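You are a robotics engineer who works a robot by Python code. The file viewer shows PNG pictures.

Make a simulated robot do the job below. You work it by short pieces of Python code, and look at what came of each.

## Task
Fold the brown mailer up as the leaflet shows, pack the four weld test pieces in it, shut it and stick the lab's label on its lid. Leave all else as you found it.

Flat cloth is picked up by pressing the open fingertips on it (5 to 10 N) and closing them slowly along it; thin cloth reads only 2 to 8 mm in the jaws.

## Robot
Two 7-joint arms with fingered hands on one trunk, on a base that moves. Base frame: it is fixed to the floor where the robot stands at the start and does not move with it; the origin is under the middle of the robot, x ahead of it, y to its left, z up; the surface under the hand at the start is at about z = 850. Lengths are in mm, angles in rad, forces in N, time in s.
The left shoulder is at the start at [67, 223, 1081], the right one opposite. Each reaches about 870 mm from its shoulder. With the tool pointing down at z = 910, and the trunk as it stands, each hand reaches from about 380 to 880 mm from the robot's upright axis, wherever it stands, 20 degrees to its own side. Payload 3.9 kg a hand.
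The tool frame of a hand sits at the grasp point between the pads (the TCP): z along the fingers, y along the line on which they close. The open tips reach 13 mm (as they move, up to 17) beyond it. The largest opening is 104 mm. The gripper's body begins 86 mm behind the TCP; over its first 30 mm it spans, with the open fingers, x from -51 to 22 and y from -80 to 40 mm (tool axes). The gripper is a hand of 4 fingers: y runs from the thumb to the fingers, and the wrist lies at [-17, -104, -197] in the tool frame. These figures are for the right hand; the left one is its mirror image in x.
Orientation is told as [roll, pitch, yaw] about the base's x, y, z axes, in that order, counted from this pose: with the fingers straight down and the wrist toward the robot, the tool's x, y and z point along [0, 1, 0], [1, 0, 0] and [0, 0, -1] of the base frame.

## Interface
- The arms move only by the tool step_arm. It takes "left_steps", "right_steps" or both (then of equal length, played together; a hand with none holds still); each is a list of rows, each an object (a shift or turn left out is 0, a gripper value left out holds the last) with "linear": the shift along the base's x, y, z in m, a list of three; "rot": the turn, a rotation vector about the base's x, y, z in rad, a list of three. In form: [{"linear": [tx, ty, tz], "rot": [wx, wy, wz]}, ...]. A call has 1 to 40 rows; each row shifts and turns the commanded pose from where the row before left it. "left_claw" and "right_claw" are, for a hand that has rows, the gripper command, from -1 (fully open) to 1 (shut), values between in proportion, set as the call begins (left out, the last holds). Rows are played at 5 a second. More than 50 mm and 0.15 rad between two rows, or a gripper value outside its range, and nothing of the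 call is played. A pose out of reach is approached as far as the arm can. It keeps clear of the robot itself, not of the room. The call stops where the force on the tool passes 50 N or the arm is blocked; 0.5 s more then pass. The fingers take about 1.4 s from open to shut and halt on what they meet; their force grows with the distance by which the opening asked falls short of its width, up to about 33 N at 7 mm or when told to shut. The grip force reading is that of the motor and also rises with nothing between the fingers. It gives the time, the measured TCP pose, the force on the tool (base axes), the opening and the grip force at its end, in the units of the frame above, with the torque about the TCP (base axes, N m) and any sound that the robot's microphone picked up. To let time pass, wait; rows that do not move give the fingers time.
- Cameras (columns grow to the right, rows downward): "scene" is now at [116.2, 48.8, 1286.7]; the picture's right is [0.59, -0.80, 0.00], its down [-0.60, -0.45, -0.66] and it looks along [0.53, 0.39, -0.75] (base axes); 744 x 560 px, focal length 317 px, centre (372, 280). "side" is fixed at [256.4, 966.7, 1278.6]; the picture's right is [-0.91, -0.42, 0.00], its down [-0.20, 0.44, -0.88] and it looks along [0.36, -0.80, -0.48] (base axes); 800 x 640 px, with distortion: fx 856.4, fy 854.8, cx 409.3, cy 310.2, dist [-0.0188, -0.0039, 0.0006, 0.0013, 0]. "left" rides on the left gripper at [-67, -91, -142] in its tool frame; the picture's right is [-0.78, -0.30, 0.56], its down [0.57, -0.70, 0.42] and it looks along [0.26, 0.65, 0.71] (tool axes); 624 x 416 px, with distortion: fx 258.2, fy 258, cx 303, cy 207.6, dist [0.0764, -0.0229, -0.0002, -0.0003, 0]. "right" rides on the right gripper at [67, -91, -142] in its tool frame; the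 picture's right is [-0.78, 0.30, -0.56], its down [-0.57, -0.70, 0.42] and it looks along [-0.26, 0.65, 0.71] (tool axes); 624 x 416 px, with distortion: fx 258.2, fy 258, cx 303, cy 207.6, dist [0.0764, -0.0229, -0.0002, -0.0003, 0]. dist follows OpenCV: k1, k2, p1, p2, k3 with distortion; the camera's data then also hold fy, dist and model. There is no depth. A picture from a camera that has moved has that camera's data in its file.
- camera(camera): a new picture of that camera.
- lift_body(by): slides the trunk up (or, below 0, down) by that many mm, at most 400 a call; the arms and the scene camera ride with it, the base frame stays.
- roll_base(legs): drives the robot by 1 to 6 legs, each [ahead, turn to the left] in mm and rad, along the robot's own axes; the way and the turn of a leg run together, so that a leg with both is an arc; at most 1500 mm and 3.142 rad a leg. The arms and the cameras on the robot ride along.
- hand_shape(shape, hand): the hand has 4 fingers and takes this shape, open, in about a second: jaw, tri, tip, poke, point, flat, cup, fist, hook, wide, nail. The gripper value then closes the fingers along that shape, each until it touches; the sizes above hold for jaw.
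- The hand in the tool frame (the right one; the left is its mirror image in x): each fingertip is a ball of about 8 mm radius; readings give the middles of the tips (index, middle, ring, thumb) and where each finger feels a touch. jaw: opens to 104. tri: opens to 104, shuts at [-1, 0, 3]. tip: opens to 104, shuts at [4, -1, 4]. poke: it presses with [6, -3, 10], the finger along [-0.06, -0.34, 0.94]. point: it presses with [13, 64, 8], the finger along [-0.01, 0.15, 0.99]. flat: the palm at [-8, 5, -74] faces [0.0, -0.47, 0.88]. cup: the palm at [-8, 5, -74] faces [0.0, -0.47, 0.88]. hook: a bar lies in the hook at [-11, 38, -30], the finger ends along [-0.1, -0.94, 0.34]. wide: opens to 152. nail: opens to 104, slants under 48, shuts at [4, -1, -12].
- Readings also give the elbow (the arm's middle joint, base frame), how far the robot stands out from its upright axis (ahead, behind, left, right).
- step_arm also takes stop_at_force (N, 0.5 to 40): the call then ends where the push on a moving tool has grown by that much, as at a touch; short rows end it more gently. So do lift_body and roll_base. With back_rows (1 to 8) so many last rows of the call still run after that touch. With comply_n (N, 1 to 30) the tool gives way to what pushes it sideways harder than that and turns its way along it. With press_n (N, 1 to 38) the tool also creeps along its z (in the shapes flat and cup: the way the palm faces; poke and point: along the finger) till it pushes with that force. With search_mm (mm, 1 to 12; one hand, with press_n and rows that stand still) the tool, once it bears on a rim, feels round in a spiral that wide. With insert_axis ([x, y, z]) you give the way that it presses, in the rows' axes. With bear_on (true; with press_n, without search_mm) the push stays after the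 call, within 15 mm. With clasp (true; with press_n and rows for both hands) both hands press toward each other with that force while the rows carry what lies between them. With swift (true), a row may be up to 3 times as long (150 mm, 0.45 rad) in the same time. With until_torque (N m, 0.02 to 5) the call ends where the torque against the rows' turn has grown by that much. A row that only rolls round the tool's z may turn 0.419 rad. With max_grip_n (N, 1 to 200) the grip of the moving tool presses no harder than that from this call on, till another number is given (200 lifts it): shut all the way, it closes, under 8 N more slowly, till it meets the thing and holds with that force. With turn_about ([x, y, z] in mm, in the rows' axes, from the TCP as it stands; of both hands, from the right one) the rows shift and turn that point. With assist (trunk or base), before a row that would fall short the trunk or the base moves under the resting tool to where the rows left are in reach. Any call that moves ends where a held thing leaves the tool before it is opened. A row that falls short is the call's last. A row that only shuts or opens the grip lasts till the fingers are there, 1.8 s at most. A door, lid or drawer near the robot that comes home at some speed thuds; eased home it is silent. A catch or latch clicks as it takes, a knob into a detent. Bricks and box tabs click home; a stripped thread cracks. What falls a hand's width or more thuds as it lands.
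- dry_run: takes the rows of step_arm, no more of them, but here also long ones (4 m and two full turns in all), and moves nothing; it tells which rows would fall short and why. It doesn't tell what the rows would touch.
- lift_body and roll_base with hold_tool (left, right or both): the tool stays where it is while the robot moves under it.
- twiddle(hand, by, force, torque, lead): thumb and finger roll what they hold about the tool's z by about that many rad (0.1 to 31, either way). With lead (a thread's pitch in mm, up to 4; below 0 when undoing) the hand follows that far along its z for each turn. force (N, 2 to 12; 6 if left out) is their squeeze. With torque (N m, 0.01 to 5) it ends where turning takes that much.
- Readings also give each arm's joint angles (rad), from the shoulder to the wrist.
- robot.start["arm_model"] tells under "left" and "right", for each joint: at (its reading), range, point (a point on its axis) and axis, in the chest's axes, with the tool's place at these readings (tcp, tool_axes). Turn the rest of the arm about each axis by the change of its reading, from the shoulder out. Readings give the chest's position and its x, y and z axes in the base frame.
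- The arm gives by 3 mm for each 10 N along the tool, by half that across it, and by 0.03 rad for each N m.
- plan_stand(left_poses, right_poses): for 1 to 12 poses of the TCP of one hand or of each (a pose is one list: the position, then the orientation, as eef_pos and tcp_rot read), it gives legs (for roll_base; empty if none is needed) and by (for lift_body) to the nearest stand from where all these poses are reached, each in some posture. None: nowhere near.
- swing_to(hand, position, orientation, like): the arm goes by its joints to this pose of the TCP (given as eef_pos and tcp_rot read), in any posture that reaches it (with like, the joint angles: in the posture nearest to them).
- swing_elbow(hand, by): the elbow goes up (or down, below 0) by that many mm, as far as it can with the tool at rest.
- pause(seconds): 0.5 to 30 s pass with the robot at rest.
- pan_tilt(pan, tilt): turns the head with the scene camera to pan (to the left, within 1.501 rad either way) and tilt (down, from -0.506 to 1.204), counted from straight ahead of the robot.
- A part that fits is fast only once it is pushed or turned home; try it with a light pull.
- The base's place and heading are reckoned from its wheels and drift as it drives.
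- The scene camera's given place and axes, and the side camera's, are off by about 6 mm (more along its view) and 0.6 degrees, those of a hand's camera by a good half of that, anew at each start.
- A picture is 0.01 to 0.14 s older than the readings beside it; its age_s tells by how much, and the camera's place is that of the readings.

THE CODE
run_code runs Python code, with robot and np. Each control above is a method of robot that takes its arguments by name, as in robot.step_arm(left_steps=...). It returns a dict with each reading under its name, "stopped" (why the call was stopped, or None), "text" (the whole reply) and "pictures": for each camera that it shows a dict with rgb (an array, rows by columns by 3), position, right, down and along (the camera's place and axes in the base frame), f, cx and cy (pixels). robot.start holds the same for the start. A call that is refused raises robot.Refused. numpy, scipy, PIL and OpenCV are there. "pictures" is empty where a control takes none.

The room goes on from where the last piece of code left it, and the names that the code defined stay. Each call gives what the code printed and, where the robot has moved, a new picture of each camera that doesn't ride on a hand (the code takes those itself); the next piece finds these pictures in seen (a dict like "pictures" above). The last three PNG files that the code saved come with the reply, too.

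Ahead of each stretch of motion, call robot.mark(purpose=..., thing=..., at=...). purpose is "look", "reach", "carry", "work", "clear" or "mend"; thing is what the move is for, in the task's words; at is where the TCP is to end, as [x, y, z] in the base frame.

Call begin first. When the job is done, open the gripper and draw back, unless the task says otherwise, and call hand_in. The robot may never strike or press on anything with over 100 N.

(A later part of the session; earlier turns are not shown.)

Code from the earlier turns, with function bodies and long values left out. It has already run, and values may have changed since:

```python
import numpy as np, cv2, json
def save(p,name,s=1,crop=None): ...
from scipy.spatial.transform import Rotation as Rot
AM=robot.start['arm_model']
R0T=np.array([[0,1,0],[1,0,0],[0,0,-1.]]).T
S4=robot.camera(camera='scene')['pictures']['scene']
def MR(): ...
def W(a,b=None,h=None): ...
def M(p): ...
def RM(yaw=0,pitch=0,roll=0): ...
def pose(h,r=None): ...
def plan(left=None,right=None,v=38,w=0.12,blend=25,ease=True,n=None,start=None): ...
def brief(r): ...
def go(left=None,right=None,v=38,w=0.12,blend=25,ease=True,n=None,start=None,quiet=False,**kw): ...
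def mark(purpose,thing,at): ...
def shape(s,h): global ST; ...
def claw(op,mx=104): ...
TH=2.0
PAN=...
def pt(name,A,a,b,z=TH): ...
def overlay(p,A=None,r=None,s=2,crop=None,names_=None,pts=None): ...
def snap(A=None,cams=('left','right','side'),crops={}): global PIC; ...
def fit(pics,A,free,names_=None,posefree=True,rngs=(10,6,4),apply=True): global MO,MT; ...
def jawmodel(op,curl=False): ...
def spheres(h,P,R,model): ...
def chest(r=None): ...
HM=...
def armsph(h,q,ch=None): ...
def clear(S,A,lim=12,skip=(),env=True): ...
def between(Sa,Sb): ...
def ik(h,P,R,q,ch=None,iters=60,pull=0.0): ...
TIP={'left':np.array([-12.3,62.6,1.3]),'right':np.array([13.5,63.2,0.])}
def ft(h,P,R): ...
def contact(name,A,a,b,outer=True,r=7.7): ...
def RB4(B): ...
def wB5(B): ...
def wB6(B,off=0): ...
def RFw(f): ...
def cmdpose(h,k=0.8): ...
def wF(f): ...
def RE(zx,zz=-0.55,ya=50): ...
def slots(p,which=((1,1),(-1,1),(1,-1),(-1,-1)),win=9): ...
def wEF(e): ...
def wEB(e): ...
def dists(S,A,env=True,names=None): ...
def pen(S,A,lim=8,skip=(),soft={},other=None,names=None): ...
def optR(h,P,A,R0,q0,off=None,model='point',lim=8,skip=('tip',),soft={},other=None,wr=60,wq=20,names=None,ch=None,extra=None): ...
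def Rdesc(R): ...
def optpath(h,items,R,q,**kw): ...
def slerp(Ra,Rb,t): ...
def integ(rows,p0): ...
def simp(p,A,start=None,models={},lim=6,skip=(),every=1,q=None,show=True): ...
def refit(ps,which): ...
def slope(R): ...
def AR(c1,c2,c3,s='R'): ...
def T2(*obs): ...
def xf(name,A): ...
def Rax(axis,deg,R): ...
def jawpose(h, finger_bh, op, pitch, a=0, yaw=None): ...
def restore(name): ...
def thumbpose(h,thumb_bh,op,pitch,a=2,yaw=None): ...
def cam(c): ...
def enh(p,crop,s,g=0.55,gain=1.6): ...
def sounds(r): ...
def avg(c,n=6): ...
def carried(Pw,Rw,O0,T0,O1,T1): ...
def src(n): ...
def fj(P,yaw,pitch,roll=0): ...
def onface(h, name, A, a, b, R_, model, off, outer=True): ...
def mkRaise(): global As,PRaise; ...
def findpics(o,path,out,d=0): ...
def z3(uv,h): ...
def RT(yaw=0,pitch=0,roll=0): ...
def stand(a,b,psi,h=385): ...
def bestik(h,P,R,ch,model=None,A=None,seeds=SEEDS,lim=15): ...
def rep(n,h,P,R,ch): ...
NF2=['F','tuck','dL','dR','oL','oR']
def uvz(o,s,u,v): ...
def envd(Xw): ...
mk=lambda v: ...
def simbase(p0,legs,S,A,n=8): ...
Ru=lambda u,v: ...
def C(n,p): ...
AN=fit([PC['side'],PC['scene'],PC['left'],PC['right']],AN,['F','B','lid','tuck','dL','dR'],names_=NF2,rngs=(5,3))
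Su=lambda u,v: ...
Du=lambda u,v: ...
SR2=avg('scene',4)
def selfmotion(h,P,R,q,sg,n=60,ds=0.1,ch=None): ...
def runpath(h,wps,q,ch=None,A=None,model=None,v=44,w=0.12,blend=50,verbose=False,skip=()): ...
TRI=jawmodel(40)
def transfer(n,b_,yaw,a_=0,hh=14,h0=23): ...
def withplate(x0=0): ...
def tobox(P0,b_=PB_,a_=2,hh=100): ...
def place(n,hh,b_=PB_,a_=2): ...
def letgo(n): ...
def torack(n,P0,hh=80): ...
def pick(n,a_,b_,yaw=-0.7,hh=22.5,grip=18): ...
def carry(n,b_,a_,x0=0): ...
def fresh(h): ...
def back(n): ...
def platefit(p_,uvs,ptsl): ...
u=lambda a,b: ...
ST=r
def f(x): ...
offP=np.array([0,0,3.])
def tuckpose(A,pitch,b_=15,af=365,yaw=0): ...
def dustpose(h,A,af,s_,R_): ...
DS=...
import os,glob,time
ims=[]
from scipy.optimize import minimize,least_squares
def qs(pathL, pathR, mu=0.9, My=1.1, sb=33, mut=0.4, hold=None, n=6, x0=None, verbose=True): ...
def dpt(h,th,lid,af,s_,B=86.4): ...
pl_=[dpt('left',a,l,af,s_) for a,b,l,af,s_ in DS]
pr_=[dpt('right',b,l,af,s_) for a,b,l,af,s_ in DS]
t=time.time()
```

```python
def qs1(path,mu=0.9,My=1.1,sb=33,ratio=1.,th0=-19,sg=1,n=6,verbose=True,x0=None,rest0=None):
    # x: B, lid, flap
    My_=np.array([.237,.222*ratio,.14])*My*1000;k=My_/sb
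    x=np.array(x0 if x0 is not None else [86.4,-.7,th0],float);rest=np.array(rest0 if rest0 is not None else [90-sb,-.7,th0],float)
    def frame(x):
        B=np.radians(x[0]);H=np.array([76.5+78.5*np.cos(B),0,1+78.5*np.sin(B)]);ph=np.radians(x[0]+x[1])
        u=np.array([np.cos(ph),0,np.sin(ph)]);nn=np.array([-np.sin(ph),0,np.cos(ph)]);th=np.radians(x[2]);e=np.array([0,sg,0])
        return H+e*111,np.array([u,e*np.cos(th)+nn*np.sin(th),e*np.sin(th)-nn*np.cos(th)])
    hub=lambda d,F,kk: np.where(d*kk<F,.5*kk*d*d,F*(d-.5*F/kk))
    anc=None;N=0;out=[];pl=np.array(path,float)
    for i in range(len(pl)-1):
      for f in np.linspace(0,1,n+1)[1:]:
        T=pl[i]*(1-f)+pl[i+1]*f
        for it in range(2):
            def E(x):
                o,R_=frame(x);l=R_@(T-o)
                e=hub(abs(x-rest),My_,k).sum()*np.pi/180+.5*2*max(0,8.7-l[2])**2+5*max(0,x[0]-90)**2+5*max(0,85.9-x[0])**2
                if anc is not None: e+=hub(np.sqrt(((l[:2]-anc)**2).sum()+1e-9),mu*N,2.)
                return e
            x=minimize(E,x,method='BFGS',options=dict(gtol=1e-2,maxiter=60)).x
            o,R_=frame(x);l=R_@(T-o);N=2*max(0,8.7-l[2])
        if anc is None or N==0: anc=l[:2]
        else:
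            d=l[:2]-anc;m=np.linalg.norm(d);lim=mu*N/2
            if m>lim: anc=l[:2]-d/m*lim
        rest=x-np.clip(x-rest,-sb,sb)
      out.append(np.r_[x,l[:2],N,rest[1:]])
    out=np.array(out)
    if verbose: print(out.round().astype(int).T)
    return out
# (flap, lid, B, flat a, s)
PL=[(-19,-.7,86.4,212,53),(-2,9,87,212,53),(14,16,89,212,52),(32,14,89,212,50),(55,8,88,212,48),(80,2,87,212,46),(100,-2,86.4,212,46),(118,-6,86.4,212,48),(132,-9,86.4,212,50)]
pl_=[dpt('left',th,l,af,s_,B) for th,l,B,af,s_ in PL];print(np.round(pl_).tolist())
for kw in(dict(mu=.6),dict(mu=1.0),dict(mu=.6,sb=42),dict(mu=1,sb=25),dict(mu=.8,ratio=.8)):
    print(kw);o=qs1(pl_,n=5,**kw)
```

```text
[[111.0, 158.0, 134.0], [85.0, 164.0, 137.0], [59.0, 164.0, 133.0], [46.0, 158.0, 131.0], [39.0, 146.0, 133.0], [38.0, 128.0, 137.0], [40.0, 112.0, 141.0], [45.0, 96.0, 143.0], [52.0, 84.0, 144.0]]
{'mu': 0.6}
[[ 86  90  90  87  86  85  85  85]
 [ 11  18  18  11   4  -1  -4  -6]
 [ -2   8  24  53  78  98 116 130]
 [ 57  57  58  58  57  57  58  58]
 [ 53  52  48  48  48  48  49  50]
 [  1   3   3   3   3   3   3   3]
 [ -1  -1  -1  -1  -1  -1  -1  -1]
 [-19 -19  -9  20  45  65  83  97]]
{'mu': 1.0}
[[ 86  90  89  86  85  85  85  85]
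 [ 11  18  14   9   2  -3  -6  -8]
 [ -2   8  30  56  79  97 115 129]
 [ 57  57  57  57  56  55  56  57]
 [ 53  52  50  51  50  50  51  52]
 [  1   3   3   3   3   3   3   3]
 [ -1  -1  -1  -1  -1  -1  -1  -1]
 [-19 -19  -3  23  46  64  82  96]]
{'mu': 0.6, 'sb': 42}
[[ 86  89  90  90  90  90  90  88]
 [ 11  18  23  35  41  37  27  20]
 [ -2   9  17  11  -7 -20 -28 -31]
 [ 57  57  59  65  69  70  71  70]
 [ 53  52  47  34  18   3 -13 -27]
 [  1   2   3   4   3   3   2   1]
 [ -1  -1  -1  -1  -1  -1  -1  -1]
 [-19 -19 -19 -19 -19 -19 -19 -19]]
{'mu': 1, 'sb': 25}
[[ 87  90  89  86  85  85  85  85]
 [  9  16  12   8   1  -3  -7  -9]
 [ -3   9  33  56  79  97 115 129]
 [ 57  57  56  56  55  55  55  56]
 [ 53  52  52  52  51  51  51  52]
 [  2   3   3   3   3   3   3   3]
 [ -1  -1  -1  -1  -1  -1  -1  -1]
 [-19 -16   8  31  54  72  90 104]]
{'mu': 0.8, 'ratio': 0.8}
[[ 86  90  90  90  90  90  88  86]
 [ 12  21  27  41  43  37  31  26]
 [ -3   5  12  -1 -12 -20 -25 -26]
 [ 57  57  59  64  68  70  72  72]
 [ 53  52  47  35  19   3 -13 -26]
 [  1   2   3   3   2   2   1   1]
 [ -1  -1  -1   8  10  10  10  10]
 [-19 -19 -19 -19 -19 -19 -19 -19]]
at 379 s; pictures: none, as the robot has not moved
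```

```python
print(offP, TRI.keys() if isinstance(TRI,dict) else TRI)
def trimodel(op):
    d=jawmodel(op);d['ring']=HM['point']['ring'];return d
def tuckp(A,pitch,b_,af=364,roll=0,yaw=0):
    R_=MR()@Rot.from_euler('y',np.radians(pitch)).as_matrix()@Rot.from_euler('xz',np.radians([roll,yaw])).as_matrix()@R0T
    return (W(pt('tuck',A,af,b_,TH/2))-R_@offP,R_)
def dustp(h,A,af,s_,R_): return dustpose(h,A,af,s_,R_)
c0,Rc0=chest()
def chl(dz): return (c0+[0,0,dz],Rc0)
qR0=np.array(ST['right_joint angles']);qL0=np.array(ST['left_joint angles'])
for dz in(75,120,170):
  ch=chl(dz);P0,R0_=pose('right');P0=P0+[0,0,dz]
  for roll in(0,20):
    T=tuckp(AN,-6,40,roll=roll)
    wps=[(P0,R0_),(W(20,35,300),T[1]),(T[0]-T[1][:,2]*40,T[1]),T]
    q,em,mg,worst,n_,dq=runpath('right',wps,qR0,ch,AN,trimodel(48),blend=25)
    print(dz,roll,Rdesc(T[1]),q.round(2),round(em),round(mg,2),worst,n_,round(dq,2),clear(armsph('right',q,ch),AN,99))
```

```text
[0. 0. 3.] dict_keys(['palm', 'wrist', 'cam', 'index', 'middle', 'ring', 'thumb'])
75 0 ('z', [0.1, -0.0, -0.99], 'y', [0.99, -0.0, 0.1]) [ 1.9 -0.1 -1.4  0.9  1.2 -1.2  1.3] 1 0.35 (10, ('middle', 'tuck'), 6) 9 0.24 []
75 20 ('z', [0.1, 0.34, -0.93], 'y', [0.99, -0.0, 0.1]) [ 1.7  0.2 -1.4  1.2  1.1 -1.   1.5] 1 0.49 (4, ('ring', 'tuck'), 8) 9 0.16 []
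120 0 ('z', [0.1, -0.0, -0.99], 'y', [0.99, -0.0, 0.1]) [ 1.8 -0.1 -1.5  0.9  1.1 -1.1  1.3] 1 0.34 (11, ('middle', 'tuck'), 5) 8 0.22 []
120 20 ('z', [0.1, 0.34, -0.93], 'y', [0.99, -0.0, 0.1]) [ 1.7  0.2 -1.5  1.2  1.  -0.9  1.6] 1 0.49 (4, ('ring', 'tuck'), 7) 8 0.15 []
170 0 ('z', [0.1, -0.0, -0.99], 'y', [0.99, -0.0, 0.1]) [ 1.8 -0.1 -1.6  0.9  1.1 -1.1  1.4] 1 0.31 (7, ('middle', 'tuck'), 3) 6 0.23 []
170 20 ('z', [0.1, 0.34, -0.93], 'y', [0.99, -0.0, 0.1]) [ 1.6  0.2 -1.5  1.2  0.9 -0.8  1.7] 1 0.49 (3, ('middle', 'tuck'), 4) 7 0.16 []
at 379 s; pictures: none, as the robot has not moved
```

```python
def evalseq(h,items,q,ch,model='point',skip=('tip',)):
    rg=np.array(AM[h]['range']);rows=[]
    for (P,R_),A in items:
        q,e=ik(h,P,R_,q,ch=ch,iters=80);md=model
        S={**spheres(h,P,R_,md),**armsph(h,q,ch)}
        cl=clear(S,A,99,skip);own=[x for x in cl if x[1] in PAN][:2];en=[x for x in cl if x[1] not in PAN][:1]
        rows.append((round(e),round(float(np.minimum(q-rg[:,0],rg[:,1]-q).min()),2),own,en,q.copy()))
    return rows
def glide(h,p0,p1,q,ch,n=12):
    for f in np.linspace(0,1,n+1)[1:]:
        q,e=ik(h,p0[0]*(1-f)+p1[0]*f,Rot.from_rotvec(Rot.from_matrix(p1[1]@p0[1].T).as_rotvec()*f).as_matrix()@p0[1],q,ch=ch)
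    return q
A1={**AN,'dL':97}
SR_=[(-1,0,216,54),(30,1,216,52),(60,1,217,50),(100,0,220,46),(100,25,224,44),(100,45,228,42)]
for dz in(120,200):
  ch=chl(dz);T=tuckp(AN,-6,40,roll=10);qh=glide('right',(pose('right')[0]+[0,0,dz],pose('right')[1]),T,qR0,ch)
  for yaw,pit in((50,-15),(50,0),(70,0),(70,-15),(85,-10),(85,10)):
    R_=RM(yaw,pit);it=[(dustp('right',{**A1,'dR':th,'lid':l},af,s_,R_),{**A1,'dR':th,'lid':l}) for th,l,af,s_ in SR_]
    q=glide('right',T,it[0][0],qh,ch);rows=evalseq('right',it,q,ch)
    print(dz,yaw,pit,'err',max(r[0] for r in rows),'mg',min(r[1] for r in rows),[r[2][0] for r in rows],[r[3][0][2] if r[3] else 99 for r in rows],rows[0][4].round(1))
```

```text
120 50 -15 err 0 mg 0.58 [('index', 'dR', -10), ('index', 'dR', -6), ('index', 'dR', 1), ('index', 'dR', 3), ('index', 'dR', 3), ('index', 'dR', 2)] [43, 20, 4, 5, -19, -26] [ 1.5  0.8 -2.   1.6  0.9  0.   0.8]
120 50 0 err 0 mg 0.64 [('index', 'dR', -11), ('index', 'dR', -7), ('index', 'dR', 0), ('index', 'dR', 1), ('index', 'dR', 1), ('index', 'dR', 0)] [88, 79, 74, 79, 54, 32] [ 1.5  0.8 -1.6  1.5  1.6 -0.6  0. ]
120 70 0 err 0 mg 0.85 [('index', 'dR', -11), ('index', 'dR', -2), ('index', 'dR', 1), ('index', 'dR', 1), ('index', 'dR', 1), ('index', 'dR', 0)] [85, 89, 90, 91, 73, 54] [ 1.3  0.6 -1.3  1.2  1.9 -0.9 -0.7]
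120 70 -15 err 0 mg 0.75 [('index', 'dR', -10), ('index', 'dR', 0), ('index', 'dR', 2), ('index', 'dR', 3), ('index', 'dR', 3), ('index', 'dR', 2)] [52, 56, 58, 60, 41, 22] [ 1.2  0.7 -1.2  1.2  2.1 -0.8 -1. ]
120 85 -10 err 0 mg 0.56 [('index', 'dR', -6), ('index', 'dR', 1), ('index', 'dR', 2), ('index', 'dR', 3), ('index', 'dR', 2), ('index', 'dR', 2)] [63, 59, 59, 62, 51, 36] [ 1.3  0.3 -1.1  0.6  2.1 -1.2 -1.3]
120 85 10 err 0 mg 0.62 [('index', 'dR', -7), ('index', 'dR', -2), ('index', 'dR', -1), ('index', 'dR', -1), ('index', 'dR', -2), ('index', 'dR', -4)] [95, 98, 99, 99, 92, 78] [ 1.5  0.3 -1.2  0.7  1.9 -1.3 -1.1]
200 50 -15 err 0 mg 0.7 [('index', 'dR', -10), ('index', 'dR', -6), ('index', 'dR', 1), ('index', 'dR', 3), ('index', 'dR', 3), ('index', 'dR', 2)] [42, 22, 7, 9, -19, -29] [ 1.3  0.7 -1.9  1.3  0.4  0.1  1.1]
200 50 0 err 1 mg 0.54 [('index', 'dR', -11), ('index', 'dR', -7), ('index', 'dR', 0), ('index', 'dR', 1), ('index', 'dR', 1), ('index', 'dR', 0)] [99, 99, 92, 99, 68, 45] [ 1.5  0.6 -1.8  1.4  1.7 -0.4 -0. ]
200 70 0 err 0 mg 0.88 [('index', 'dR', -11), ('index', 'dR', -2), ('index', 'dR', 1), ('index', 'dR', 1), ('index', 'dR', 1), ('index', 'dR', 0)] [99, 99, 99, 99, 99, 83] [ 1.3  0.5 -1.4  1.   2.  -0.8 -0.9]
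200 70 -15 err 0 mg 0.08 [('index', 'dR', -10), ('index', 'dR', 0), ('index', 'dR', 2), ('index', 'dR', 3), ('index', 'dR', 3), ('index', 'dR', 2)] [94, 85, 72, 71, 44, 23] [ 1.5  0.4 -2.5  0.9  0.9  0.7  0.9]
200 85 -10 err 19 mg 0.43 [('index', 'dR', -6), ('index', 'dR', 1), ('index', 'dR', 2), ('index', 'dR', 3), ('index', 'dR', 2), ('index', 'dR', 2)] [79, 54, 35, 32, 13, -2] [ 1.2  0.2 -0.6  0.5  1.6 -1.2 -1.4]
200 85 10 err 12 mg 0.53 [('index', 'dR', -7), ('index', 'dR', -2), ('index', 'dR', -1), ('index', 'dR', -1), ('index', 'dR', -2), ('index', 'dR', -4)] [99, 99, 91, 93, 73, 57] [ 1.3  0.2 -1.   0.6  1.6 -1.2 -1.1]
at 379 s; pictures: none, as the robot has not moved
```

```python
dz=120;ch=chl(dz)
TR=tuckp(AN,-6,35,roll=8);qh=glide('right',(pose('right')[0]+[0,0,dz],pose('right')[1]),TR,qR0,ch)
SRh={**spheres('right',*TR,trimodel(2)),**armsph('right',qh,ch)}
SL_=[(-19,216,55),(10,216,54),(40,216,52),(70,217,50),(100,218,50),(118,218,51),(133,218,52)]
PL0=(pose('left')[0]+[0,0,dz],pose('left')[1])
for y0,y1,p0_,p1_ in((-75,-75,-20,-20),(-80,-55,-25,-25),(-85,-45,-30,-30),(-75,-60,-35,-35),(-90,-60,-40,-30)):
    it=[]
    for i,(th,af,s_) in enumerate(SL_):
        f=i/(len(SL_)-1);R_=RM(y0+(y1-y0)*f,p0_+(p1_-p0_)*f);A={**AN,'dL':th};it.append((dustp('left',A,af,s_,R_),A))
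    q=glide('left',PL0,it[0][0],qL0,ch);rows=evalseq('left',it,q,ch)
    print(y0,y1,p0_,'err',max(r[0] for r in rows),'mg',min(r[1] for r in rows),rows[0][4].round(1),rows[-1][4].round(1),between({**spheres('left',*it[-1][0],'point'),**armsph('left',rows[-1][4],ch)},SRh))
    for r in(rows[0],rows[1],rows[4],rows[-1]): print('    ',r[2],r[3])
```

```text
-75 -75 -20 err 1 mg 0.36 [ 0.8  0.8  0.   0.5  1.6 -1.6 -1.6] [ 0.3  0.8  0.2  1.5  1.7 -1.5 -1.2] (116, 'palm', 'thumb')
     [('index', 'dL', -10), ('thumb', 'dL', 14)] []
     [('index', 'dL', -6), ('thumb', 'dL', 12)] []
     [('index', 'dL', 4), ('thumb', 'dL', 37)] []
     [('index', 'dL', 4), ('ring', 'lid', 18)] []
-80 -55 -25 err 28 mg 0.3 [ 0.9  0.8  0.1  0.4  1.6 -1.7 -1.7] [-0.   0.7  0.3  1.8  1.5 -1.2 -0.9] (123, 'index', 'thumb')
     [('index', 'dL', -10), ('thumb', 'dL', 14)] []
     [('index', 'dL', -5), ('thumb', 'dL', 14)] []
     [('index', 'dL', 4), ('thumb', 'dL', 35)] []
     [('index', 'dL', 5), ('middle', 'dL', 38)] []
-85 -45 -30 err 62 mg 0.24 [ 0.8  0.9 -0.1  0.5  1.8 -1.7 -1.7] [-0.1  0.5  0.3  1.9  1.4 -1.1 -0.8] (127, 'index', 'thumb')
     [('index', 'dL', -10), ('thumb', 'dL', 14)] []
     [('index', 'dL', -4), ('thumb', 'dL', 15)] []
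     [('index', 'dL', 5), ('thumb', 'dL', 34)] []
     [('index', 'dL', 6), ('index', 'lid', 40)] []
-75 -60 -35 err 29 mg 0.28 [ 0.8  0.8  0.3  0.4  1.6 -1.7 -1.7] [ 0.1  0.5  0.4  1.6  1.6 -1.4 -1.1] (130, 'index', 'thumb')
     [('index', 'dL', -10), ('thumb', 'dL', 16)] []
     [('index', 'dL', -6), ('thumb', 'dL', 15)] []
     [('index', 'dL', 6), ('thumb', 'dL', 37)] []
     [('index', 'dL', 6), ('ring', 'lid', 36)] []
-90 -60 -40 err 144 mg 0.02 [ 0.8  0.8  0.2  0.5  1.6 -1.8 -1.8] [ 1.   0.7  2.2  0.1 -0.4 -1.7 -1.8] (126, 'index', 'thumb')
     [('index', 'dL', -8), ('thumb', 'dL', 16)] []
     [('index', 'dL', -2), ('thumb', 'dL', 17)] []
     [('index', 'dL', 6), ('thumb', 'dL', 38)] []
     [('index', 'dL', 6), ('ring', 'lid', 35)] []
at 379 s; pictures: none, as the robot has not moved
```

```python
P0,R0_=pose('right')
for z_ in(0,30,60,110): print(z_,clear(spheres('right',P0+[0,0,z_],R0_,trimodel(48)),AN,25)[:3])
mark('clear','weld test pieces',P0+[0,0,110])
ST=robot.lift_body(by=110);brief(ST)
ST=robot.pan_tilt(pan=0.38,tilt=0.72)
mark('reach','left dust flap of the mailer',W(135,170,140))
shape('point','left');brief(ST);print(ST['chest position'],ST['left_fingertips'])
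snap(AN,cams=('scene','left','side'),crops={'side':(300,0,800,480),'scene':(150,80,600,480)})
```

```text
0 [('middle', 'base', 16), ('index', 'B', 16), ('middle', 'B', 16)]
30 [('index', 'lid', 18), ('middle', 'lid', 18), ('index', 'B', 22)]
60 [('index', 'lid', 20), ('middle', 'lid', 20)]
110 [('index', 'lid', 24), ('middle', 'lid', 24)]
stopped: None | t 380.6 | chest z 1264.4
left M [-120.6  284.3  239.2] ypr [-55.6  -0.3  -0. ] F [ 0.2 -0.8  0.4] T [0.02, 0.0, -0.04] op 50.3 g 0.0 jaw
    tips [[-109.8, 251.6, 235.3], [-92.7, 264.1, 235.6], [-76.2, 275.5, 240.1], [-140.1, 312.1, 236.4]] q [-0.26, 0.95, 0.78, 2.05, 1.65, -1.74, -0.68]
right M [ 14.5  26.1 137.3] ypr [-0.2 -0.1  0.2] F [ 0.5 -0.1  0.2] T [-0.01, -0.02, 0.03] op 48.1 g 0.2 tri
    tips [[46.3, 36.5, 133.6], [46.6, 14.8, 133.3], [7.7, -4.3, 190.8], [-18.1, 26.5, 134.9]] q [1.63, 0.05, -1.65, 1.29, 0.96, -1.16, 1.67]
stopped: None | t 383.9 | chest z 1264.5
left M [-121.   283.3  238.9] ypr [-55.6  -0.3  -0. ] F [ 0.4 -0.1 -0.7] T [0.0, 0.0, -0.02] op 0.0 g 0.0 point
    tips [[-94.4, 220.9, 240.2], [-116.0, 295.5, 291.6], [-102.0, 308.3, 294.5], [-119.7, 244.4, 264.8]] q [-0.26, 0.95, 0.78, 2.05, 1.65, -1.74, -0.68]
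right M [ 13.8  25.9 138.8] ypr [-0.2 -0.1  0.2] F [-0.1 -0.9  0. ] T [0.0, 0.0, -0.05] op 48.1 g 0.1 tri
    tips [[45.5, 36.4, 135.1], [45.9, 14.7, 134.8], [7.0, -4.4, 192.3], [-18.8, 26.3, 136.4]] q [1.63, 0.05, -1.65, 1.29, 0.96, -1.16, 1.67]
[-58.6, -80.4, 1264.5] [[-13.3, 66.5, -0.9], [11.0, -7.0, -52.7], [29.8, -9.6, -55.6], [-20.9, 32.9, -25.7]]
at 384 s; pictures: scene, side, scene.png, left.png, side.png
```

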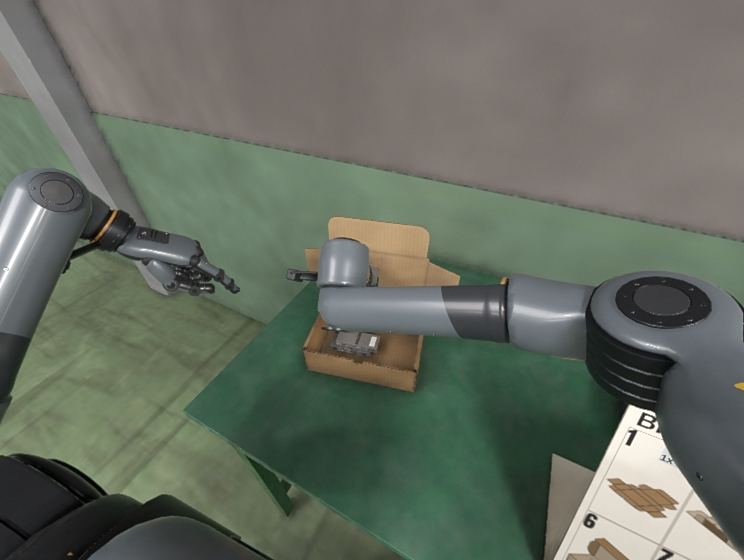

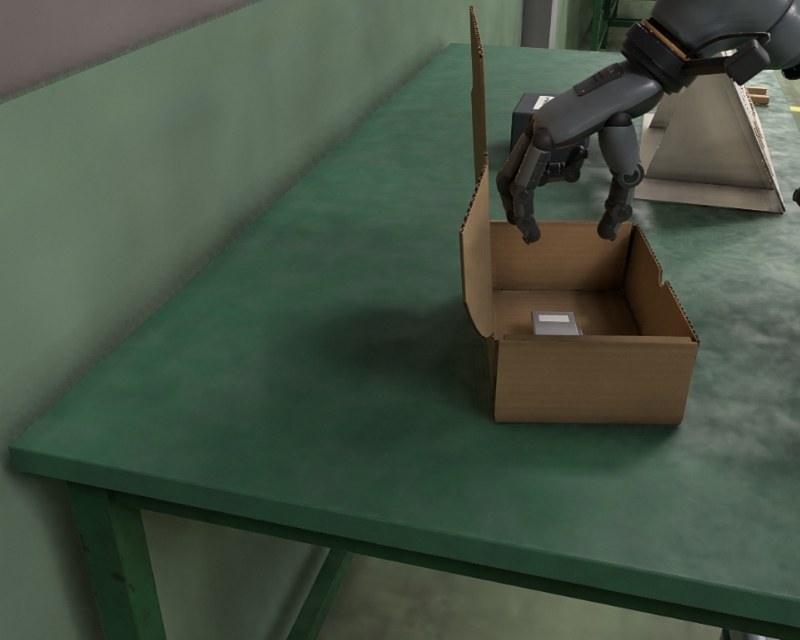

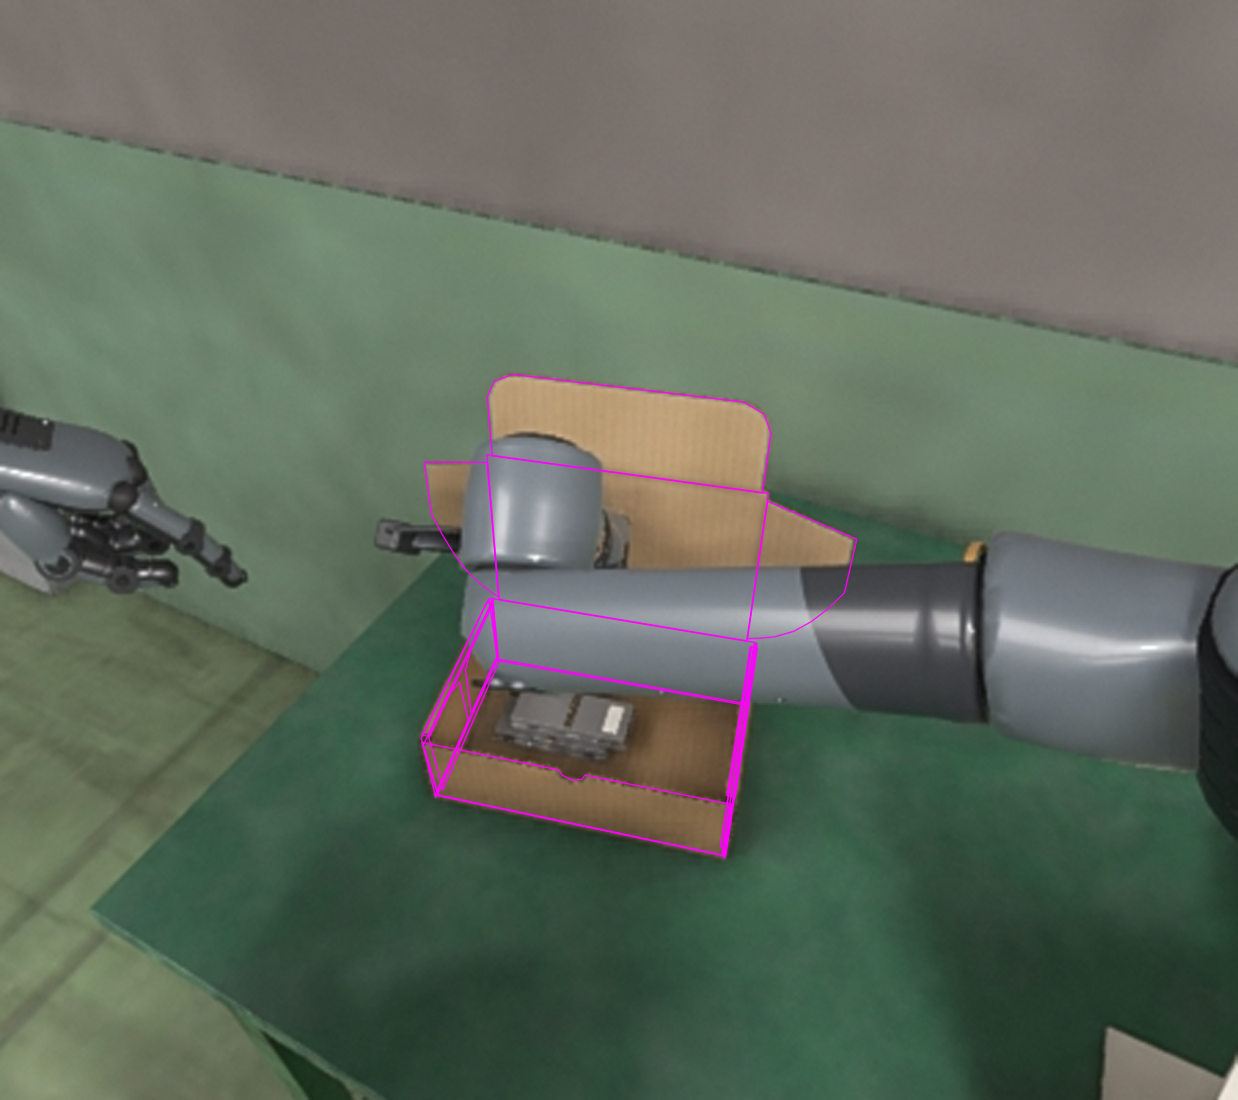

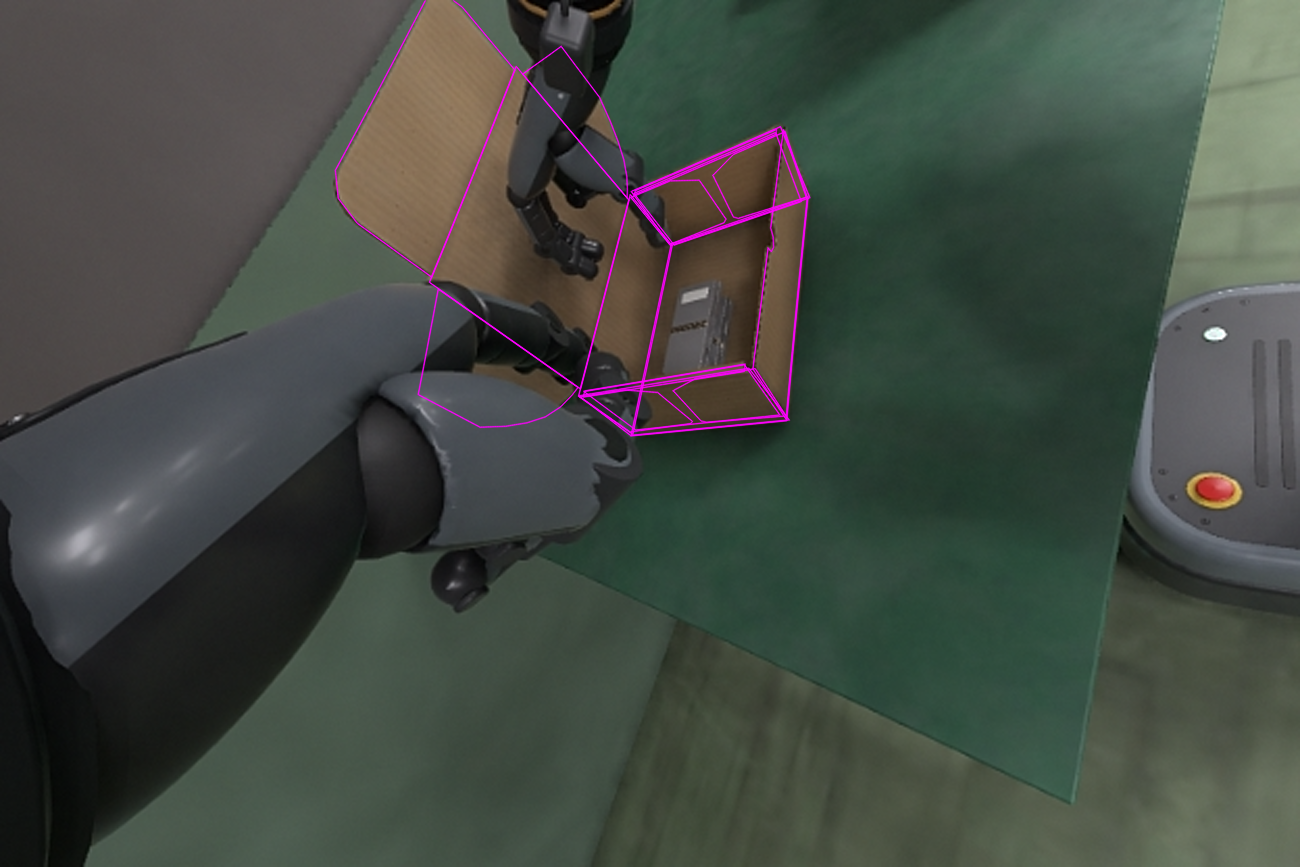

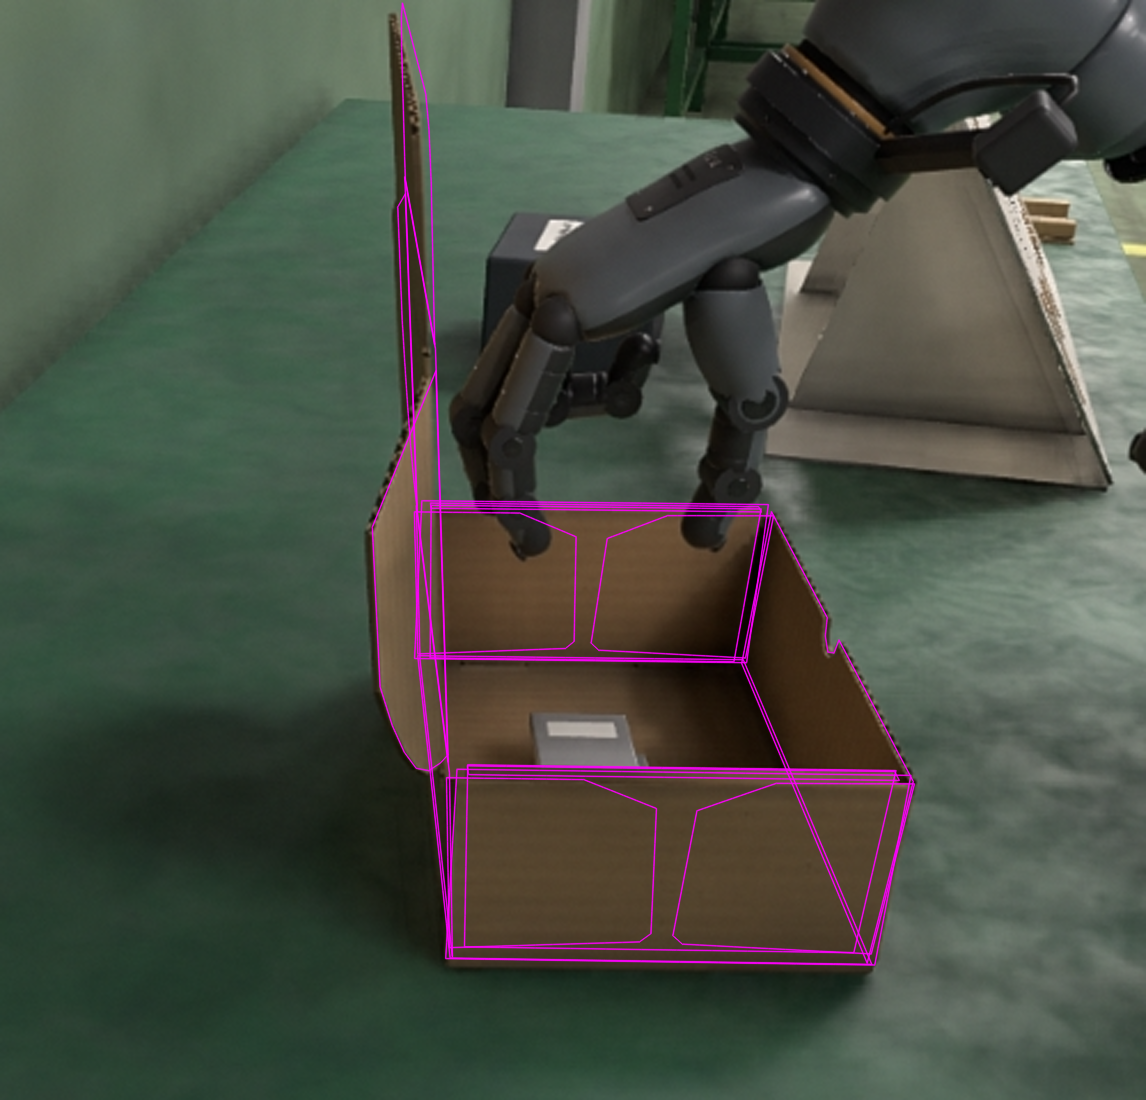

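```python
pics=[C(c,cam(c)) for c in('scene','side','left','right')]
AN=fit(pics,AN,['F','B','lid','tuck','dL','dR'],names_=NF2)
TIP0=dict(TIP);TIP['left']=np.array(ST['left_fingertips'][0])
import copy
def pointmodel(tipo):
    d=copy.deepcopy(HM['point']);dl=np.array([abs(tipo[0]),tipo[1],tipo[2]])-d['tip'][0,:3]
    d['tip'][:,:3]+=dl;d['index'][:,:3]+=np.clip((d['index'][:,2:3]+81)/81,0,1)*dl;return d
PML=pointmodel(TIP['left'])
ch=chest();qR=np.array(ST['right_joint angles']);qL=np.array(ST['left_joint angles'])
TR=tuckp(AN,-5,38,af=363,roll=6);print(M(TR[0]).round())
wR=[pose('right'),(W(22,30,325),TR[1]),(W(60,32,345),TR[1]),(TR[0]-TR[1][:,2]*48,TR[1]),TR]
print(runpath('right',wR,qR,ch,AN,trimodel(56),blend=28))
RL=RM(-62,-14)
S0_=onface('left','dL',AN,216,111+55,RL,PML,TIP['left']);print(S0_[1],M(S0_[0][0]+RL@TIP['left']).round())
wL=[pose('left'),ft('left',(95,222,165),RL),ft('left',(150,200,146),RL),ft('left',(142,166,141),RL)]
q,*r_=runpath('left',wL,qL,ch,AN,PML,blend=25);print(q.round(2),r_)
pp=plan(left=wL[1:],right=wR[1:],v=42,blend=25);print(len(pp['left_steps']))
print(robot.dry_run(**pp)['text'][:600])
```

```text
shift [-0.9 -1. ] turn 0.07 {'F': np.float64(87.9), 'B': np.float64(78.2), 'lid': np.float64(10.7), 'tuck': np.float64(-1.4), 'dL': np.float64(-16.1), 'dR': np.float64(4.4)} [(116, 0.4), (74, 0.23), (81, 0.28), (30, 0.46)]
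[ 97.  38. 289.]
(array([ 1.8,  0. , -1.5,  1. ,  1.1, -1.1,  1.4]), 0.5887293629278787, np.float64(0.44546023228667087), (12, ('ring', 'tuck'), 8), 9, np.float64(0.2185766634533397))
('thumb', np.int64(18), 19, array([232., 191.])) [142. 154. 138.]
[ 0.6  0.8  0.1  1.   1.5 -1.5 -1.2] [0.26169062984290625, np.float64(0.3008911762806026), (8, ('index', 'dL'), 8), 9, np.float64(0.24087067856982203)]
9
every row is in reach
left fingertips at the last pose, as now bent (base frame): [[463.0, 486.0, 991.0], [411.0, 556.0, 1024.0], [420.0, 574.0, 1026.0], [428.0, 503.0, 1008.0]]
right fingertips at the last pose, as now bent (base frame): [[501.0, 374.0, 1138.0], [510.0, 355.0, 1136.0], [480.0, 314.0, 1188.0], [446.0, 338.0, 1132.0]]
at 384 s; pictures: scene, side
```

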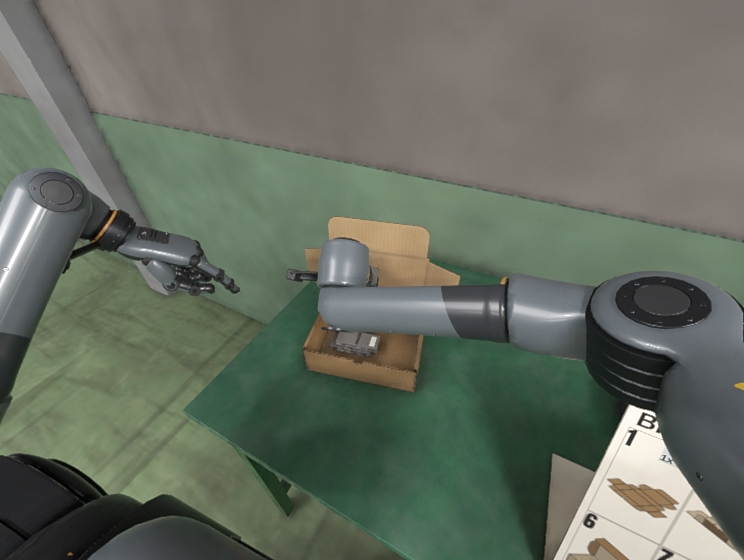

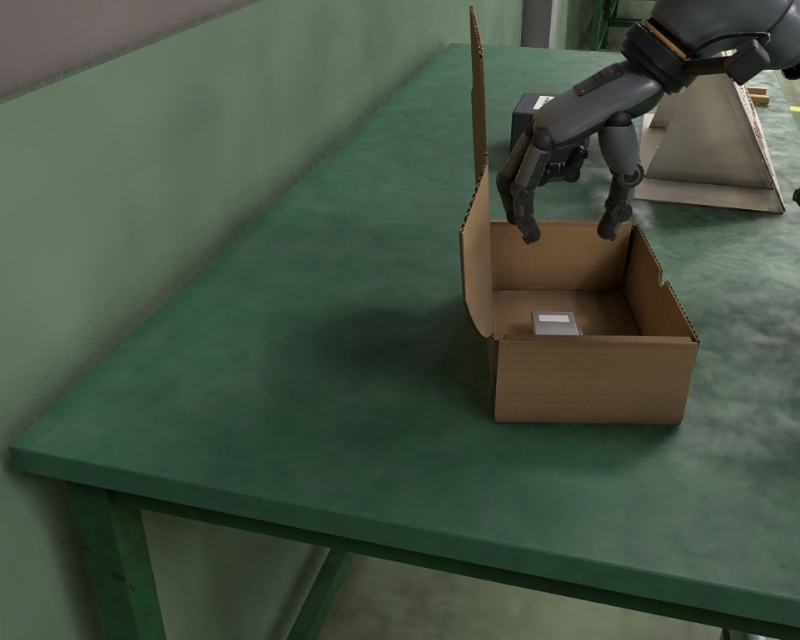

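```python
Aa=dict(AN);Ab=fit(pics,{**AN,'B':86,'lid':0},['F','lid','tuck','dL','dR'],names_=NF2,apply=False)
sd_=C('side',avg('side',6))
im0=cv2.resize(enh(sd_)[280:440,450:530] if not isinstance(enh(sd_),dict) else enh(sd_)['rgb'][280:440,450:530],None,fx=6,fy=6,interpolation=cv2.INTER_CUBIC)
save(np.hstack([im0,overlay(sd_,Aa,None,s=6,crop=(450,280,530,440),names_=['B','lid','dL','oL']),overlay(sd_,Ab,None,s=6,crop=(450,280,530,440),names_=['B','lid','dL','oL'])]),'a.png')
save(np.hstack([overlay(pics[3],Aa,None,s=1.3,names_=['B','lid','dL','dR','oL','oR']),overlay(pics[3],Ab,None,s=1.3,names_=['B','lid','dL','dR','oL','oR'])]),'b.png')
```

```text
shift [-0.1  0.3] turn 0.01 {'F': np.float64(87.9), 'lid': np.float64(-1.0), 'tuck': np.float64(2.2), 'dL': np.float64(-19.0), 'dR': np.float64(10.6)} [(114, 0.54), (91, 0.34), (75, 0.75), (27, 0.57)]
Traceback (most recent call last):
  File "code220", line 3, in <module>
    im0=cv2.resize(enh(sd_)[280:440,450:530] if not isinstance(enh(sd_),dict) else enh(sd_)['rgb'][280:440,450:530],None,fx=6,fy=6,interpolation=cv2.INTER_CUBIC)
                                                               ~~~^^^^^
TypeError: enh() missing 2 required positional arguments: 'crop' and 's'
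at 384 s; pictures: none, as the robot has not moved
```

```python
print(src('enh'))
cr=(450,280,530,440)
im0=cv2.resize(np.clip((sd_['rgb'][280:440,450:530]/255.)**.6*300,0,255).astype('u1'),None,fx=6,fy=6,interpolation=cv2.INTER_CUBIC)
save(np.hstack([im0,overlay(sd_,Aa,None,s=6,crop=cr,names_=['B','lid','dL','oL']),overlay(sd_,Ab,None,s=6,crop=cr,names_=['B','lid','dL','oL'])]),'a.png')
save(np.vstack([overlay(pics[3],Aa,None,s=1.8,names_=['B','lid','dL','dR','oL','oR']),overlay(pics[3],Ab,None,s=1.8,names_=['B','lid','dL','dR','oL','oR'])]),'b.png')
```

```text
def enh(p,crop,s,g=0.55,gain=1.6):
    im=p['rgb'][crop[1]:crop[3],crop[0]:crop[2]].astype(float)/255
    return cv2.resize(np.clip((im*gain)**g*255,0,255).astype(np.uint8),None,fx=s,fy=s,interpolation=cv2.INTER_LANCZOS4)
at 384 s; pictures: a.png, b.png
```

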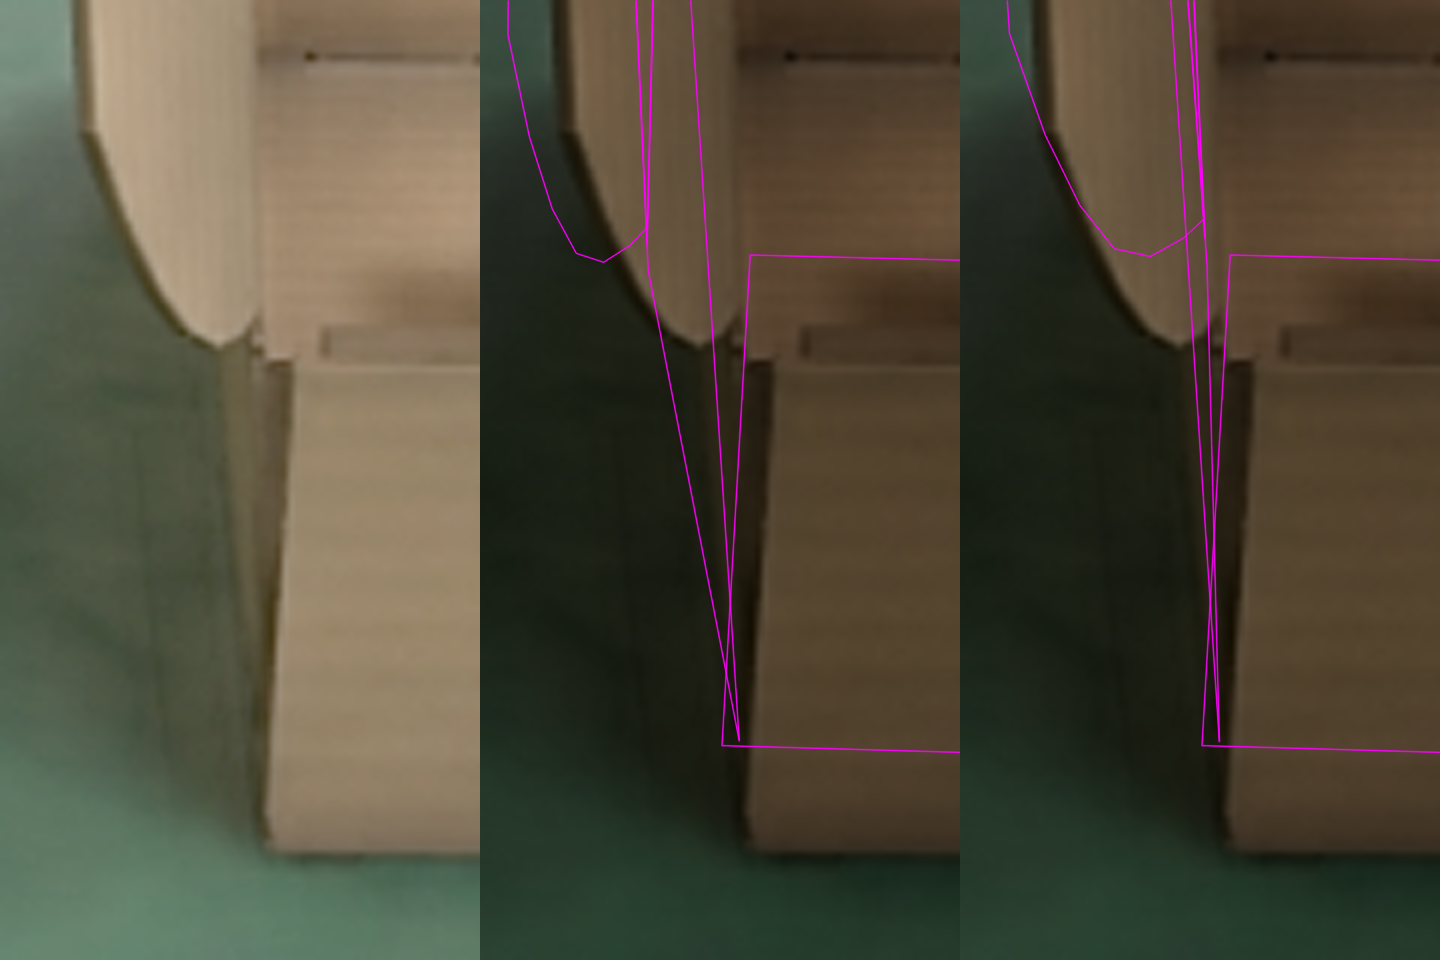

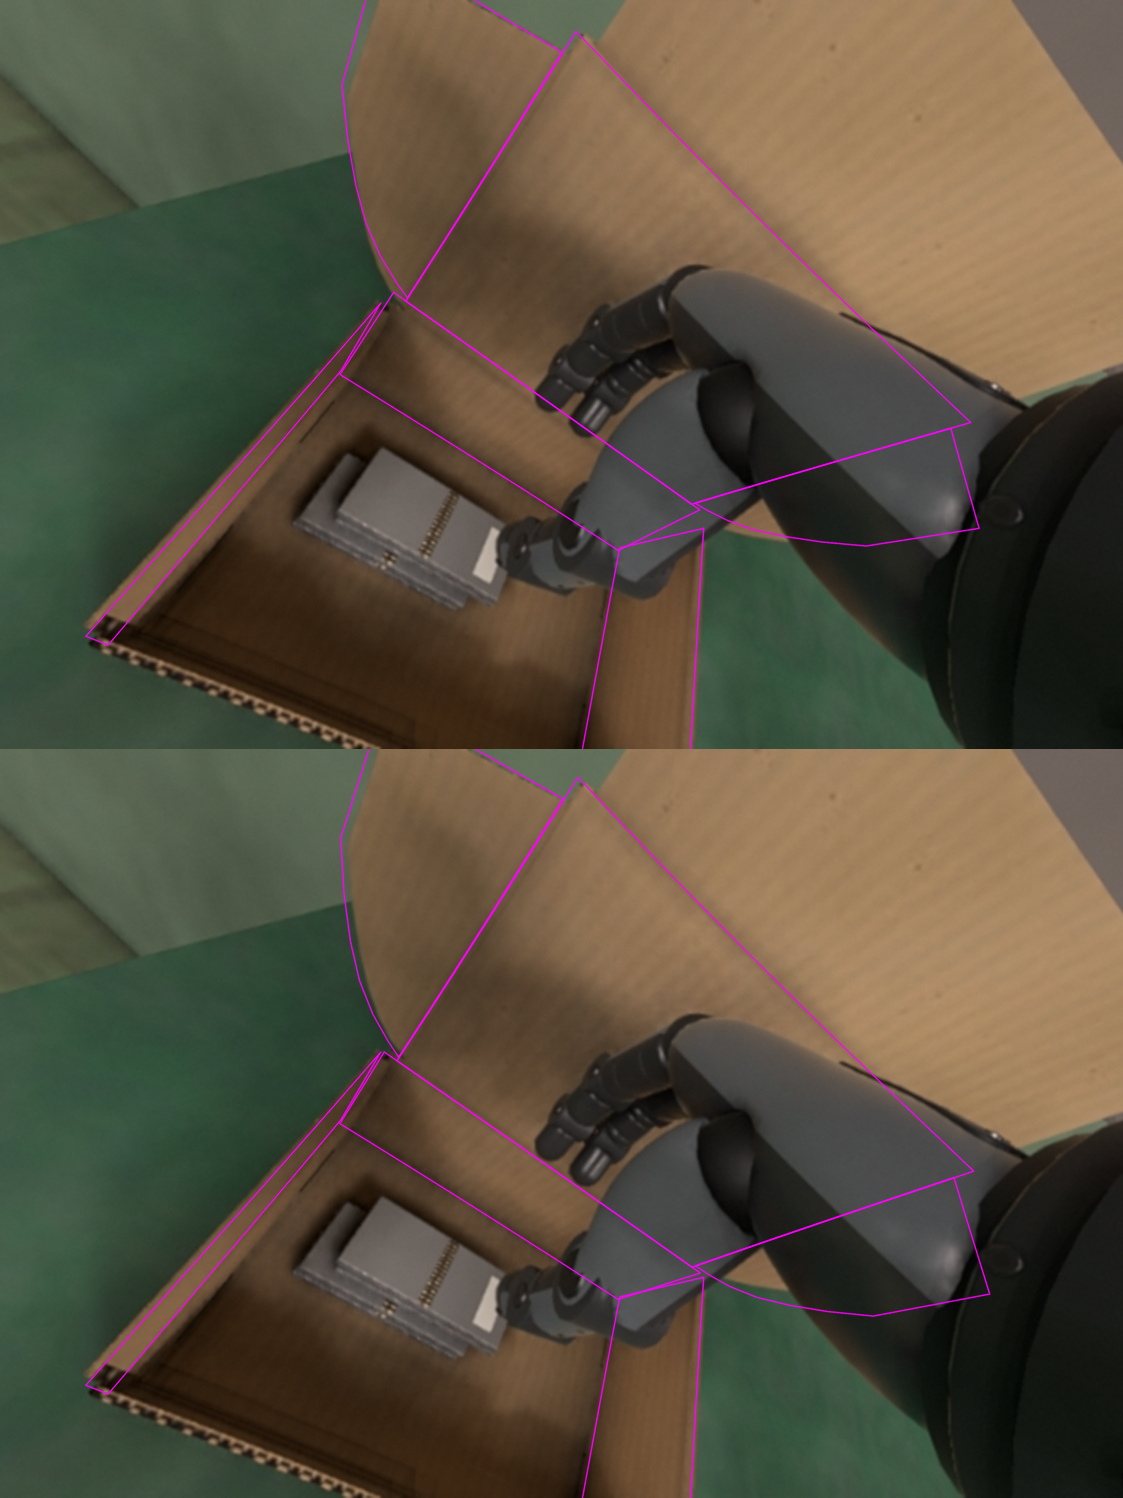

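```python
AN={**AN,'B':86.4,'lid':-1.2,'tuck':1.5,'dL':-19,'dR':-1}
TR=tuckp(AN,-5,38,af=363,roll=6);print(M(TR[0]).round())
wR=[pose('right'),(W(22,30,325),TR[1]),(W(60,32,347),TR[1]),(TR[0]-TR[1][:,2]*48,TR[1]),TR]
print(runpath('right',wR,qR,ch,AN,trimodel(56),blend=28))
wL=[pose('left'),ft('left',(95,224,165),RL),ft('left',(152,202,146),RL),ft('left',(143,166,141),RL)]
print(runpath('left',wL,qL,ch,AN,PML,blend=25))
mark('reach','tuck flap of the mailer',TR[0])
r=go(left=wL[1:],right=wR[1:],n=13,blend=28,right_claw=claw(54))
snap(AN,cams=('right','left','side'),crops={'side':(300,0,800,480)})
```

```text
[ 97.  38. 290.]
(array([ 1.8,  0. , -1.5,  1. ,  1.1, -1.1,  1.4]), 0.5927702673926284, np.float64(0.4470096600218413), (12, ('ring', 'tuck'), 8), 9, np.float64(0.21837436675878297))
(array([ 0.6,  0.9,  0.1,  1. ,  1.5, -1.5, -1.2]), 0.319166684210105, np.float64(0.30103281474443544), (10, ('index', 'dL'), 8), 9, np.float64(0.2492291345811526))
stopped: None | t 387.1 | chest z 1266.8
left M [125.  229.5 123.8] ypr [-62.  -14.    0.1] F [-0.2  0.3  1.1] T [0.0, 0.02, -0.02] op 96.0 g 0.1 point
    tips [[142.3, 169.6, 138.5], [124.7, 251.9, 176.6], [139.5, 265.0, 180.5], [118.9, 201.1, 156.3]] q [0.61, 0.83, 0.11, 0.96, 1.48, -1.47, -1.22]
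right M [ 98.3  38.7 287.8] ypr [-0.4 -5.2  5.8] F [ 0.2 -0.4 -0.7] T [-0.02, -0.01, 0.01] op 53.0 g 0.2 tri
    tips [[133.7, 48.6, 288.1], [133.6, 29.3, 286.1], [86.9, 3.3, 337.3], [63.1, 39.3, 281.8]] q [1.78, 0.03, -1.44, 1.0, 1.09, -1.13, 1.4]
  * left joints allow a turn about the tool's z of [0.175, -3.491]
  * right joints allow a turn about the tool's z of [0.175, -1.222]
at 387 s; pictures: scene, side, right.png, left.png, side.png
```

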